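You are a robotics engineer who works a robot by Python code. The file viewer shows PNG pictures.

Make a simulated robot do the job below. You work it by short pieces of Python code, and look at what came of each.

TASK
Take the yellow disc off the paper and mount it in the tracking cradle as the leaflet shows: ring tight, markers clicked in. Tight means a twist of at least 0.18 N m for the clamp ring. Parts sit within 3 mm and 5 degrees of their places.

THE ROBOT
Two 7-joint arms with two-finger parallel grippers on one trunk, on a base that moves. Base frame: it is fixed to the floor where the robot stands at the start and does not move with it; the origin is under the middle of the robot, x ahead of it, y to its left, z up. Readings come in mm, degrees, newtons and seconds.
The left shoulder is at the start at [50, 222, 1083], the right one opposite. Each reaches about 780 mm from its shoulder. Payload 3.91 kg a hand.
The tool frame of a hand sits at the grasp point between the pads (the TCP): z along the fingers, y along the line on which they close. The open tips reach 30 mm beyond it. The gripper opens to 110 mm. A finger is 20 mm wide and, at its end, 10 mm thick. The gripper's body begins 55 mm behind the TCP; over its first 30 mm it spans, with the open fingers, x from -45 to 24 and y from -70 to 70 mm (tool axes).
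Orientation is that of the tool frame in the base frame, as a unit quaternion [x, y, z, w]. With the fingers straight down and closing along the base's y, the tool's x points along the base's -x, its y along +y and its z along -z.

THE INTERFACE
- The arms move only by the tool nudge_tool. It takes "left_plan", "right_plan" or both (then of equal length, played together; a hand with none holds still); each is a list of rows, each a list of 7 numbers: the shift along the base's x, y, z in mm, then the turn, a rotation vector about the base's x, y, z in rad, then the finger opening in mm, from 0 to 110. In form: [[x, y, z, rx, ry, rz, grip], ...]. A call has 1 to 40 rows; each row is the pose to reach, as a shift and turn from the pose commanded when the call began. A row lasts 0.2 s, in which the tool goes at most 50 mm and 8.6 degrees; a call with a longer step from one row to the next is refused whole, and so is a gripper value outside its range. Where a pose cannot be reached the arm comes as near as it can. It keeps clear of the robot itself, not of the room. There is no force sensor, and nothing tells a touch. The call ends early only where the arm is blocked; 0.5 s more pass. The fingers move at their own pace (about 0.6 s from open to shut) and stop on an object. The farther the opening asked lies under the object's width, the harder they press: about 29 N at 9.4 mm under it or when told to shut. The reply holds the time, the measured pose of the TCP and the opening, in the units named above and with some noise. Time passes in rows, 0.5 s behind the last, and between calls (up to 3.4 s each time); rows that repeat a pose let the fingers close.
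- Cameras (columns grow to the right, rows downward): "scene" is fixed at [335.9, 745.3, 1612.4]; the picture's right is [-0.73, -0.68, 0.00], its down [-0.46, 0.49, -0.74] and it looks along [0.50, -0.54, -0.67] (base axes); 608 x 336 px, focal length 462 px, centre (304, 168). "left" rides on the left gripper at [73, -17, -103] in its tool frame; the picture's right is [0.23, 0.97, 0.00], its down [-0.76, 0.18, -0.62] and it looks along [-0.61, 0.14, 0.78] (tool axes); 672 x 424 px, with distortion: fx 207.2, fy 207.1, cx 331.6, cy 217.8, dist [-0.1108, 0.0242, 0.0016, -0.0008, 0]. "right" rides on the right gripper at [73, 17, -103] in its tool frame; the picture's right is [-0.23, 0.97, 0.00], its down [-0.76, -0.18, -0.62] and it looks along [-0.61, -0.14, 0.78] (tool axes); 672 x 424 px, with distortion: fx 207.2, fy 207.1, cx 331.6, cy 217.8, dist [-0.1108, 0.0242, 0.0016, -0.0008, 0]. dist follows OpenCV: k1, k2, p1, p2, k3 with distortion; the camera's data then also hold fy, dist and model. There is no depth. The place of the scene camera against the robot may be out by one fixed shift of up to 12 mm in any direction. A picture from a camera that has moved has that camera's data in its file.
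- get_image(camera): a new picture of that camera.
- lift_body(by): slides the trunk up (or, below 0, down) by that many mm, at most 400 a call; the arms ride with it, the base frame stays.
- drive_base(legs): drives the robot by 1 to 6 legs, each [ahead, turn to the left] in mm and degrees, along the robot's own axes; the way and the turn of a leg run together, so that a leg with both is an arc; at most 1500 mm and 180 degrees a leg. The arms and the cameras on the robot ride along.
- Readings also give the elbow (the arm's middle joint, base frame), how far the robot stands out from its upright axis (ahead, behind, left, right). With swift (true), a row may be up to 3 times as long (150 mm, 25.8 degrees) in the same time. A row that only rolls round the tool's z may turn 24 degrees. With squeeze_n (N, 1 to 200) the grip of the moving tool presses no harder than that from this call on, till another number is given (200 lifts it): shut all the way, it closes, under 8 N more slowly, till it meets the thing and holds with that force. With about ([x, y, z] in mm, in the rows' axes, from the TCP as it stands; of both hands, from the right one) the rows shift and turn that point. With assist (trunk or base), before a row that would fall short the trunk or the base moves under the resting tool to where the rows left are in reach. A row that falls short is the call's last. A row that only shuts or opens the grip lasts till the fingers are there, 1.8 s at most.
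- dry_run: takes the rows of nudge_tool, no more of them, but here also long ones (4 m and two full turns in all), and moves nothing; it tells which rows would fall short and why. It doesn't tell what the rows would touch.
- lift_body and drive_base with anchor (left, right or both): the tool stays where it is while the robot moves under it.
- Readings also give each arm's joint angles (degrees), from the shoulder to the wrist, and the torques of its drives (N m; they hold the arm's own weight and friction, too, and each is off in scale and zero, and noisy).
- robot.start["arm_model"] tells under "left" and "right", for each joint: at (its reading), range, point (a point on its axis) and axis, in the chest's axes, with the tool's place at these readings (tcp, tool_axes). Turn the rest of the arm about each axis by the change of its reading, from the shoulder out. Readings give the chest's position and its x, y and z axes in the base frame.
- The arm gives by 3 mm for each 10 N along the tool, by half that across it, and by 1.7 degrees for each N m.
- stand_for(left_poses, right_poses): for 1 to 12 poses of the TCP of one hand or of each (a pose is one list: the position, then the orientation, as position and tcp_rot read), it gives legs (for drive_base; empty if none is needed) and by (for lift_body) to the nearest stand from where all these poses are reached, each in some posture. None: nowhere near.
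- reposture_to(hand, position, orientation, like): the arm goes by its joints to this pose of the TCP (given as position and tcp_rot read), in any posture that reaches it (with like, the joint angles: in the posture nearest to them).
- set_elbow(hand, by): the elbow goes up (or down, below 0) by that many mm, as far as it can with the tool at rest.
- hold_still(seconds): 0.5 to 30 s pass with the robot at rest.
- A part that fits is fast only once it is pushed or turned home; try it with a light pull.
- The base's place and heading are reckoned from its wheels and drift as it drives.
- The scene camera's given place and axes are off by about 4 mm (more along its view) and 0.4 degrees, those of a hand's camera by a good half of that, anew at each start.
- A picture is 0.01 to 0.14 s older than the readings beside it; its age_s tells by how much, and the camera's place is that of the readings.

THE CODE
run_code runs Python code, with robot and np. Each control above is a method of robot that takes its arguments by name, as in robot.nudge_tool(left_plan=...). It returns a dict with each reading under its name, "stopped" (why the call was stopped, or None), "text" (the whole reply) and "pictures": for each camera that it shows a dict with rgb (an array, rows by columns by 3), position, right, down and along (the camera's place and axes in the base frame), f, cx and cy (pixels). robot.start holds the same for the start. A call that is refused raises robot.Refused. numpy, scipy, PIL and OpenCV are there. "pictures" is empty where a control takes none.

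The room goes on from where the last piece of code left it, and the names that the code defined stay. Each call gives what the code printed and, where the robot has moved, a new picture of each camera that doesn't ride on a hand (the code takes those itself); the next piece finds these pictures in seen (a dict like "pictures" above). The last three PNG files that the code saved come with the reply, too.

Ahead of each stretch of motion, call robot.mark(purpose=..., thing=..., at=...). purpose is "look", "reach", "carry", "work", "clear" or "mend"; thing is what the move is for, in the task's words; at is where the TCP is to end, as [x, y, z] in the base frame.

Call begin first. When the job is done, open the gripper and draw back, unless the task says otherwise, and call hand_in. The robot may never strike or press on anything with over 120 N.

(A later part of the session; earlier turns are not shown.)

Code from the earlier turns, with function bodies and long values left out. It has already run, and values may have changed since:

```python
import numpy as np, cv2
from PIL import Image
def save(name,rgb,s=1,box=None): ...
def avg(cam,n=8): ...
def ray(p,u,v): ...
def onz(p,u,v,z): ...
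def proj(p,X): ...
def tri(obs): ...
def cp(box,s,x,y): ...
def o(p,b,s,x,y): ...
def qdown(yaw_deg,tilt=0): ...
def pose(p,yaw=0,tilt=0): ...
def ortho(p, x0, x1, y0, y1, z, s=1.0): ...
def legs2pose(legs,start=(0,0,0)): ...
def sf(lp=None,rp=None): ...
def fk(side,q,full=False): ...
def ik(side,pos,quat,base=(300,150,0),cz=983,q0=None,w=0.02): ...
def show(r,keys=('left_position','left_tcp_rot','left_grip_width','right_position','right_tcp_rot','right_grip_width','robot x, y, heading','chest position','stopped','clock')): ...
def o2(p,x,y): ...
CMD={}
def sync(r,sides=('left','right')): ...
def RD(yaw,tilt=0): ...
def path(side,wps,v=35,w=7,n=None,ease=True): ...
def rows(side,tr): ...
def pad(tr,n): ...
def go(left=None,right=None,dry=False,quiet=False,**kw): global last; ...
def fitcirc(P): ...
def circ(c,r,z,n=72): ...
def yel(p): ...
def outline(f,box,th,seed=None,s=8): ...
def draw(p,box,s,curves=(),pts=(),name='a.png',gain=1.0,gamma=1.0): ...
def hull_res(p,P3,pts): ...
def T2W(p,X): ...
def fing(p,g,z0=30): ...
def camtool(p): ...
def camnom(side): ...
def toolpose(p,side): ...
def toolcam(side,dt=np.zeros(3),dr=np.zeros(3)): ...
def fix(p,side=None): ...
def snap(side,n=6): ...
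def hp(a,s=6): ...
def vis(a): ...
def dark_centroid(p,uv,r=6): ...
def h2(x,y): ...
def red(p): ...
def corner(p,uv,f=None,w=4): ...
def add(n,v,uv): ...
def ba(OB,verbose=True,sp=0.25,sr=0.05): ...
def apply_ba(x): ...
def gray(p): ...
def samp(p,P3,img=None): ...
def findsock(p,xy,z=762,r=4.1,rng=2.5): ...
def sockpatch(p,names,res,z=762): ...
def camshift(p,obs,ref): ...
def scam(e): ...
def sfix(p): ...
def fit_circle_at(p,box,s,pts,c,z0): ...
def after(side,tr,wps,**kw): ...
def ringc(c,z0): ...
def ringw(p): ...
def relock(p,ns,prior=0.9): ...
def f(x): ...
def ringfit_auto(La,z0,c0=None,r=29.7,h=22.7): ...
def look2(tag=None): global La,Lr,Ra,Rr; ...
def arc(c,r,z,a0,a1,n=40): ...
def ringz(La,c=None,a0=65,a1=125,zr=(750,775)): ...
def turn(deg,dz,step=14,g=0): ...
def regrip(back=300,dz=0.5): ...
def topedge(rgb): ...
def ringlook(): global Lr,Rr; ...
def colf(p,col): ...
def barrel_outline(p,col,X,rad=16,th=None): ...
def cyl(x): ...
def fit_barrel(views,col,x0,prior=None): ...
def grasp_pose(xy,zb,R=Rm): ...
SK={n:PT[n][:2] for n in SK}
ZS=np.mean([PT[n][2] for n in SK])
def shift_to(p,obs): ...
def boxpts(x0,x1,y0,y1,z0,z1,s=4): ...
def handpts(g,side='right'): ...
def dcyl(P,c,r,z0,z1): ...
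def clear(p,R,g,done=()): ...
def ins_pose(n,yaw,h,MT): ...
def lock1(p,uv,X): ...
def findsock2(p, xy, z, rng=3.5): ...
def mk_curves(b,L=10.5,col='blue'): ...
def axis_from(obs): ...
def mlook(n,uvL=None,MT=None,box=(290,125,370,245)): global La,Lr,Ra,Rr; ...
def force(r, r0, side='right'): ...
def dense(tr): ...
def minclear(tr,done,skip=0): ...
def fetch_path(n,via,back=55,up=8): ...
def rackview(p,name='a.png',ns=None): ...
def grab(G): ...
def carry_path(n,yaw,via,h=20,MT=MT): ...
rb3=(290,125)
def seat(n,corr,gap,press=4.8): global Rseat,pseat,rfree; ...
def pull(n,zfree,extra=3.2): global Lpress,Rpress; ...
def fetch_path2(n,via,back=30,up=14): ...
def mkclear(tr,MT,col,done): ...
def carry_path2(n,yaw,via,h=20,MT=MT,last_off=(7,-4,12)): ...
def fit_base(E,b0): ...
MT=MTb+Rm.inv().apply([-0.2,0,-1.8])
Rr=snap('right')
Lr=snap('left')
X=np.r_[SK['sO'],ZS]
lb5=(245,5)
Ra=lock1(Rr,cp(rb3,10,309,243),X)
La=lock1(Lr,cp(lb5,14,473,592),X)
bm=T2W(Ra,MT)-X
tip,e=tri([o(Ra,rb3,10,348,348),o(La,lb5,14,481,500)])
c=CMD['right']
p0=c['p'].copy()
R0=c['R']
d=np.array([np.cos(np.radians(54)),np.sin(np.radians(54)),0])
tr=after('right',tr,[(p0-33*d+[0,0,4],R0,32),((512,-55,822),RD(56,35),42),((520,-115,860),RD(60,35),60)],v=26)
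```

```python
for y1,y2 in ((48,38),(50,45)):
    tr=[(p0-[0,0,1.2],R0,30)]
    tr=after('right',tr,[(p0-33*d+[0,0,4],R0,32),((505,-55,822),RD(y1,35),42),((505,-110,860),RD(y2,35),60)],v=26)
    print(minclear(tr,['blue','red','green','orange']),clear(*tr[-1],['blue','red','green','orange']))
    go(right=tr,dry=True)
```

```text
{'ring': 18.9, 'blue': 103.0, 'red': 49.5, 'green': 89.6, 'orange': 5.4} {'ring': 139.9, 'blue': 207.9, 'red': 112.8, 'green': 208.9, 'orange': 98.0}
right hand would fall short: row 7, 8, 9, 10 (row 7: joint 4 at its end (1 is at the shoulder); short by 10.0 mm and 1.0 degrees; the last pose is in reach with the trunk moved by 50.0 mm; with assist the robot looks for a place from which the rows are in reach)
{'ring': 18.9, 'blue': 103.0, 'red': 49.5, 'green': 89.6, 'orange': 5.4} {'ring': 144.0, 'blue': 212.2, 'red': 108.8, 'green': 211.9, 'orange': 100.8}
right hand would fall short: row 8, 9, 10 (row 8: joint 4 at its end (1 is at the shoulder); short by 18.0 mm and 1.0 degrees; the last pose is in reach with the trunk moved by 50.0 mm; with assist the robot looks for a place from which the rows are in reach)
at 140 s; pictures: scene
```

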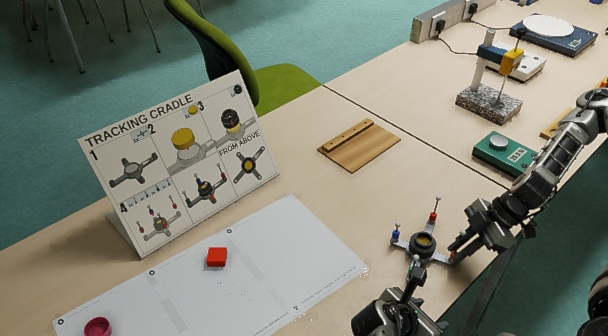

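```python
cands={}
for k,(m,e,y1,y2) in enumerate([((512,-55,815),(520,-125,835),55,55),((512,-55,815),(525,-130,840),54,54),((510,-55,812),(515,-120,825),56,58)]):
    tr=[(p0-[0,0,1.2],R0,30)]
    tr=after('right',tr,[(p0-33*d+[0,0,4],R0,32),(m,RD(y1,35),42),(e,RD(y2,35),60)],v=26)
    cands[k]=tr
    print(k,minclear(tr,['blue','red','green','orange']),clear(*tr[-1],['blue','red','green','orange']))
    go(right=tr,dry=True)
```

```text
0 {'ring': 18.9, 'blue': 103.0, 'red': 49.5, 'green': 89.6, 'orange': 5.4} {'ring': 144.3, 'blue': 215.4, 'red': 105.0, 'green': 225.4, 'orange': 115.6}
every row is in reach
1 {'ring': 18.9, 'blue': 103.0, 'red': 49.5, 'green': 89.6, 'orange': 5.4} {'ring': 146.2, 'blue': 215.6, 'red': 106.9, 'green': 228.1, 'orange': 118.9}
every row is in reach
2 {'ring': 18.9, 'blue': 103.0, 'red': 49.5, 'green': 89.6, 'orange': 5.4} {'ring': 142.5, 'blue': 210.9, 'red': 101.7, 'green': 223.6, 'orange': 113.8}
every row is in reach
at 140 s; pictures: scene
```

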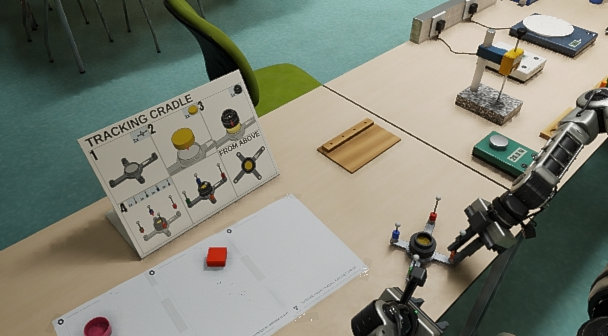

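```python
tr=[(p0,R0,30)]+cands[1][1:]
robot.mark(purpose='clear',thing='orange marker',at=[525,-130,840])
go(right=tr,squeeze_n=28)
DONE=['blue','red','green','orange']
Rr=snap('right');Lr=snap('left')
Image.fromarray(Rr['rgb']).resize((1344,848),Image.LANCZOS).save('a.png')
Image.fromarray(Lr['rgb']).resize((1344,848),Image.LANCZOS).save('b.png')
```

```text
right pos [523.6, -128.7, 838.2] err [-1.4  1.3 -1.8] rot err [-0.01  0.04 -0.27] grip 60.0 
  q [121.9, 77.0, -146.3, 136.8, -108.5, 33.1, -172.7] tau [5.84, -3.56, 6.84, 2.49, 0.01, -0.49, 0.29]
stopped None chest [185.5, 80.8, 1079.4] t 142.8
right tcp(cam) [ 524.08 -128.59  837.84] - cmd [-0.92  1.41 -2.16] rot [ 0.03  0.07 -0.27]
left tcp(cam) [485.78 248.11 835.56] - cmd [2.46 3.19 0.56] rot [ 0.21 -0.27 -0.1 ]
at 143 s; pictures: scene, a.png, b.png
```

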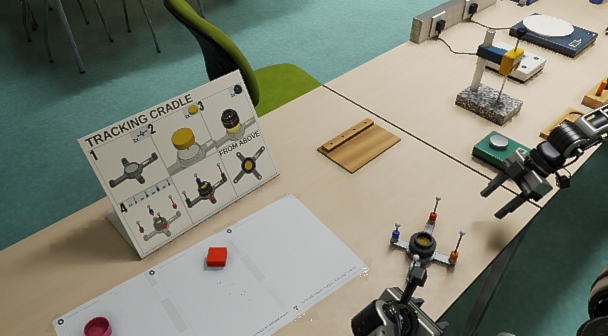

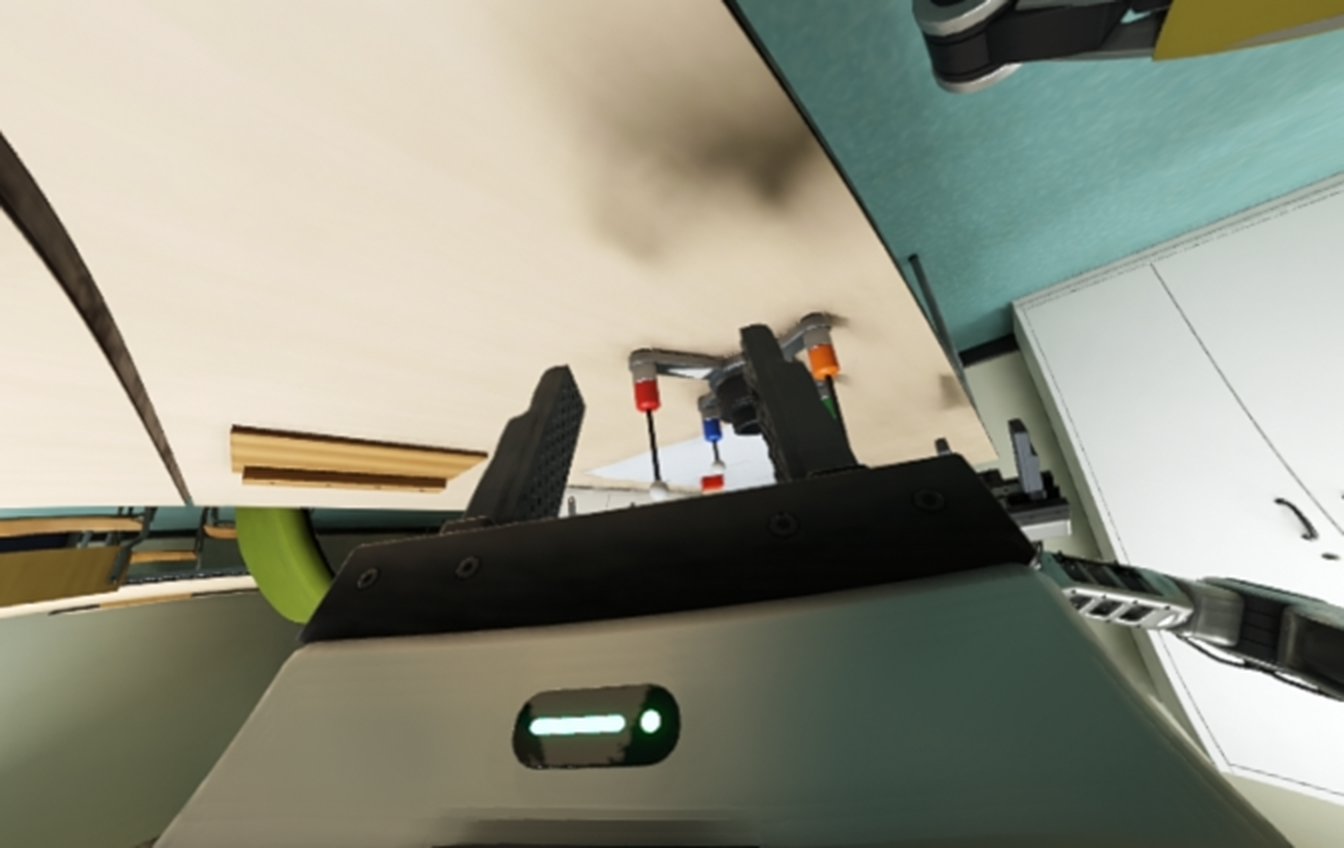

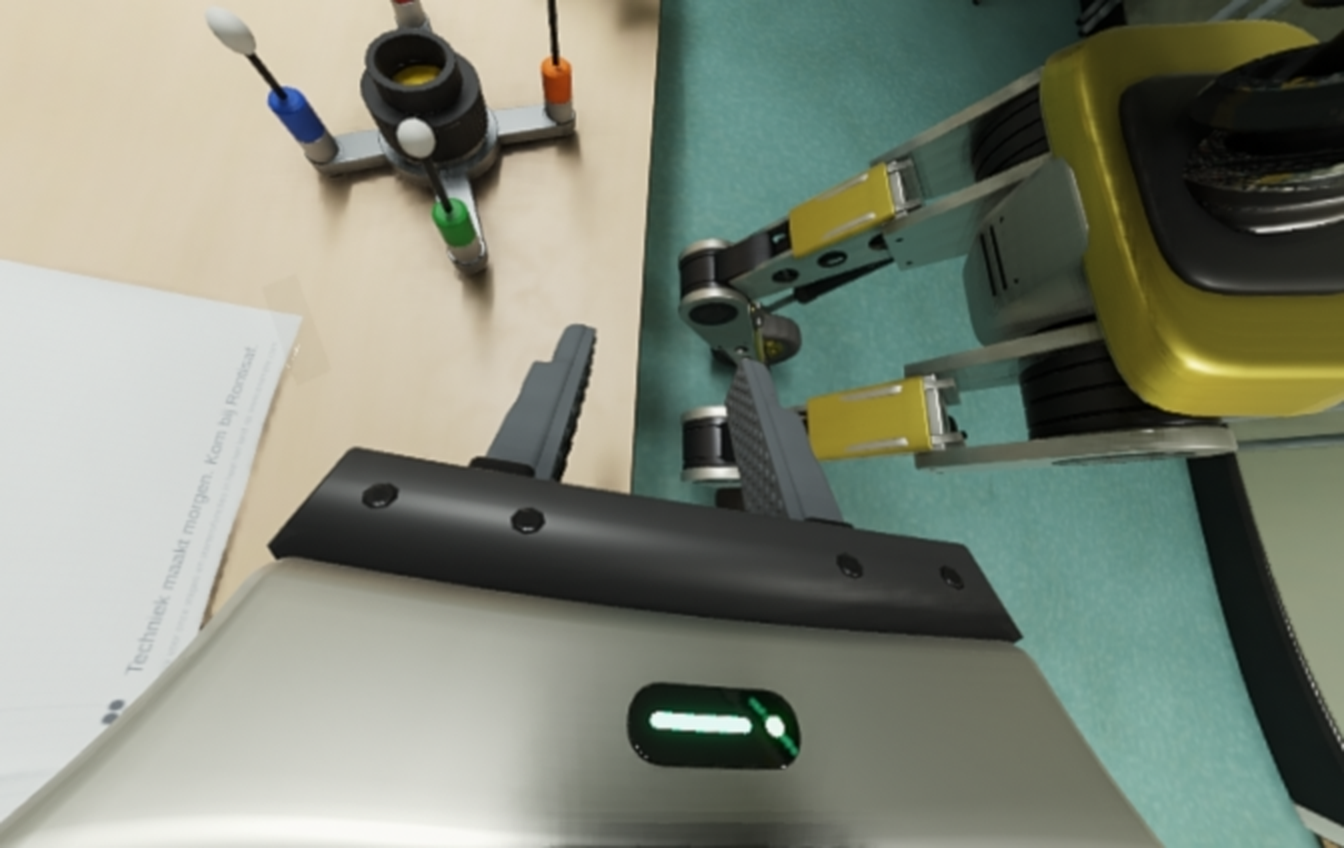

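```python
S=avg('scene',8)
S=S['rgb'] if isinstance(S,dict) else S
S=np.clip(S,0,255).astype(np.uint8)
def crop(im,box,sc): 
    I=Image.fromarray(im).crop(box);return np.array(I.resize((I.width*sc,I.height*sc),Image.LANCZOS))
a=crop(S,(120,130,280,250),6);b=crop(S,(345,175,505,295),6)
Image.fromarray(np.hstack([a,b])).save('a.png')
S0=robot.start['pictures']['scene']['rgb']
Image.fromarray(np.vstack([crop(S0,(0,0,608,336),2),crop(S,(0,0,608,336),2)])).save('b.png')
Image.fromarray(np.hstack([crop(Lr['rgb'],(95,0,305,145),5),crop(Rr['rgb'],(295,130,445,275),5)])).save('c.png')
```

```text
at 143 s; pictures: a.png, b.png, c.png
```

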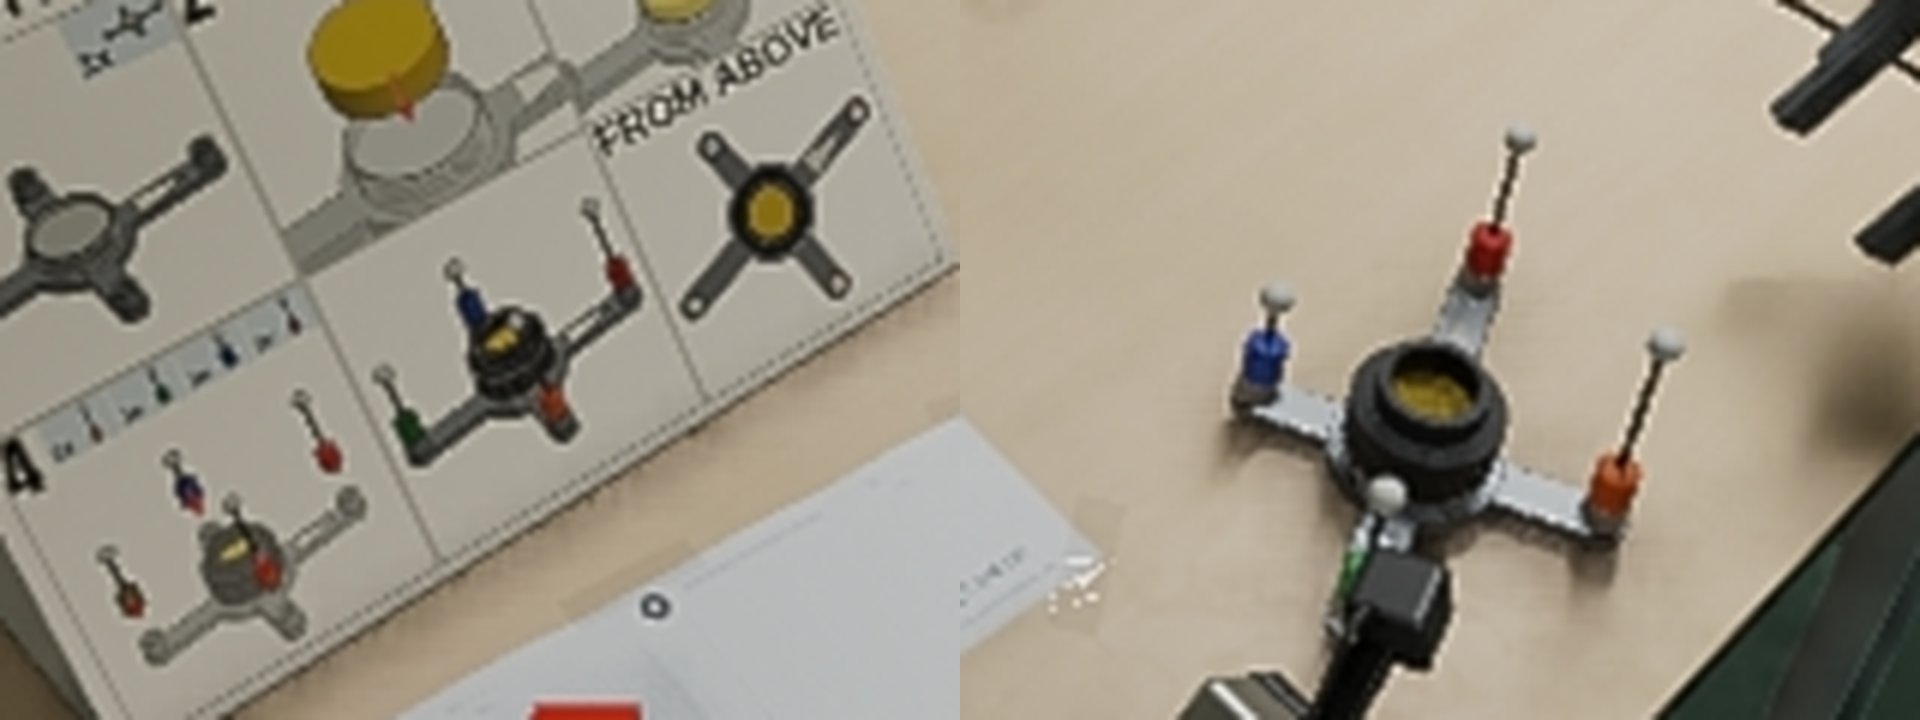

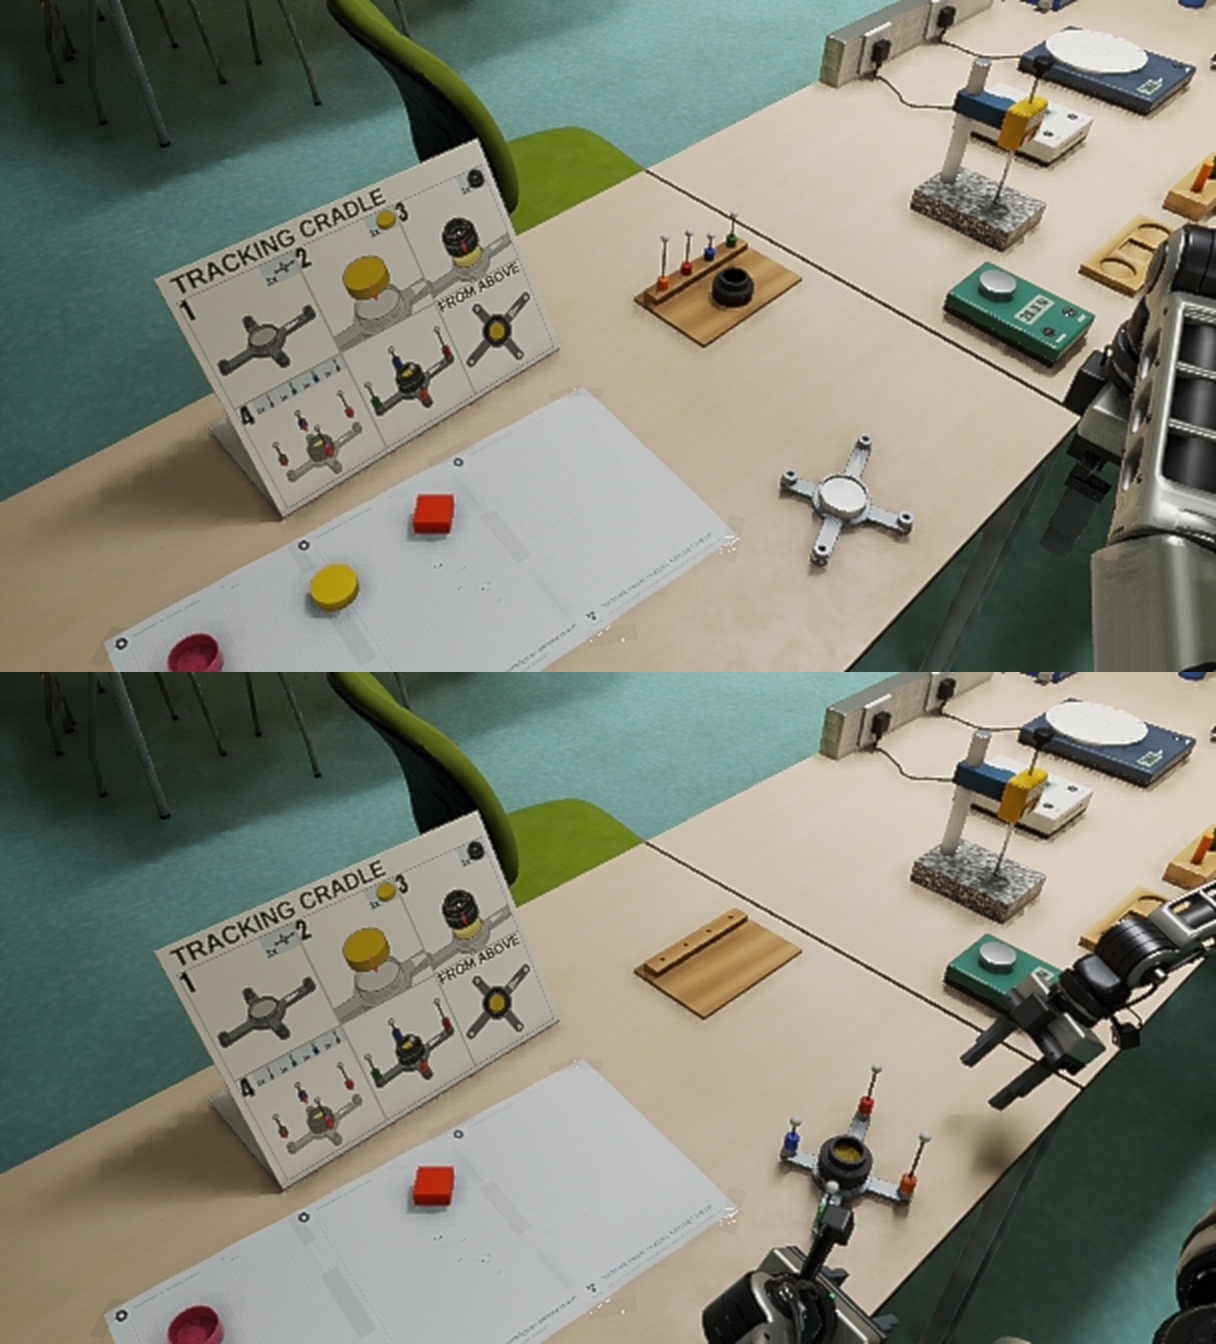

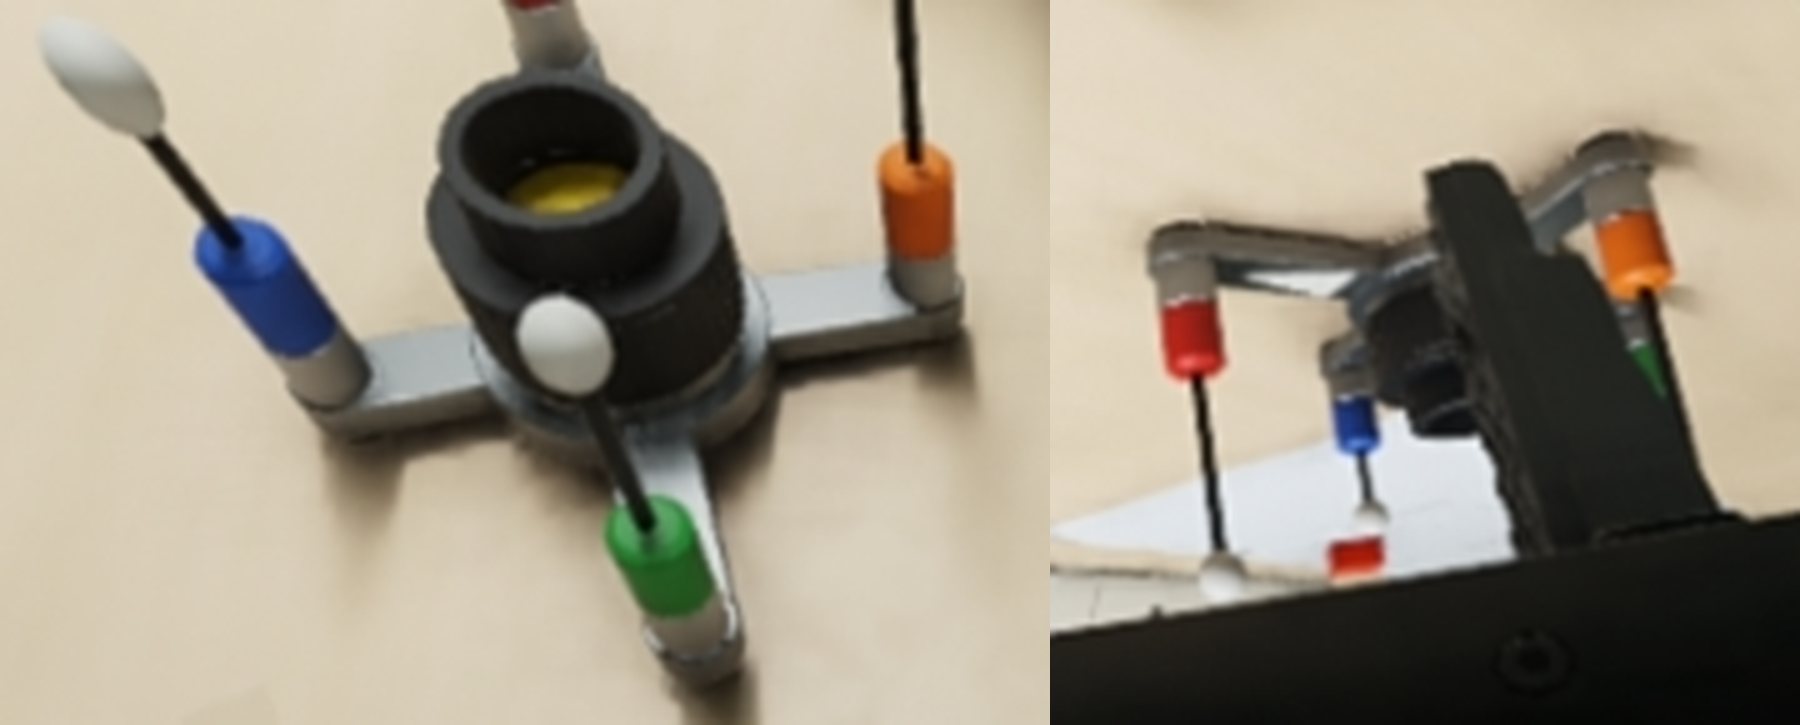

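Request:
hand_in()

```text
Handed in.
```

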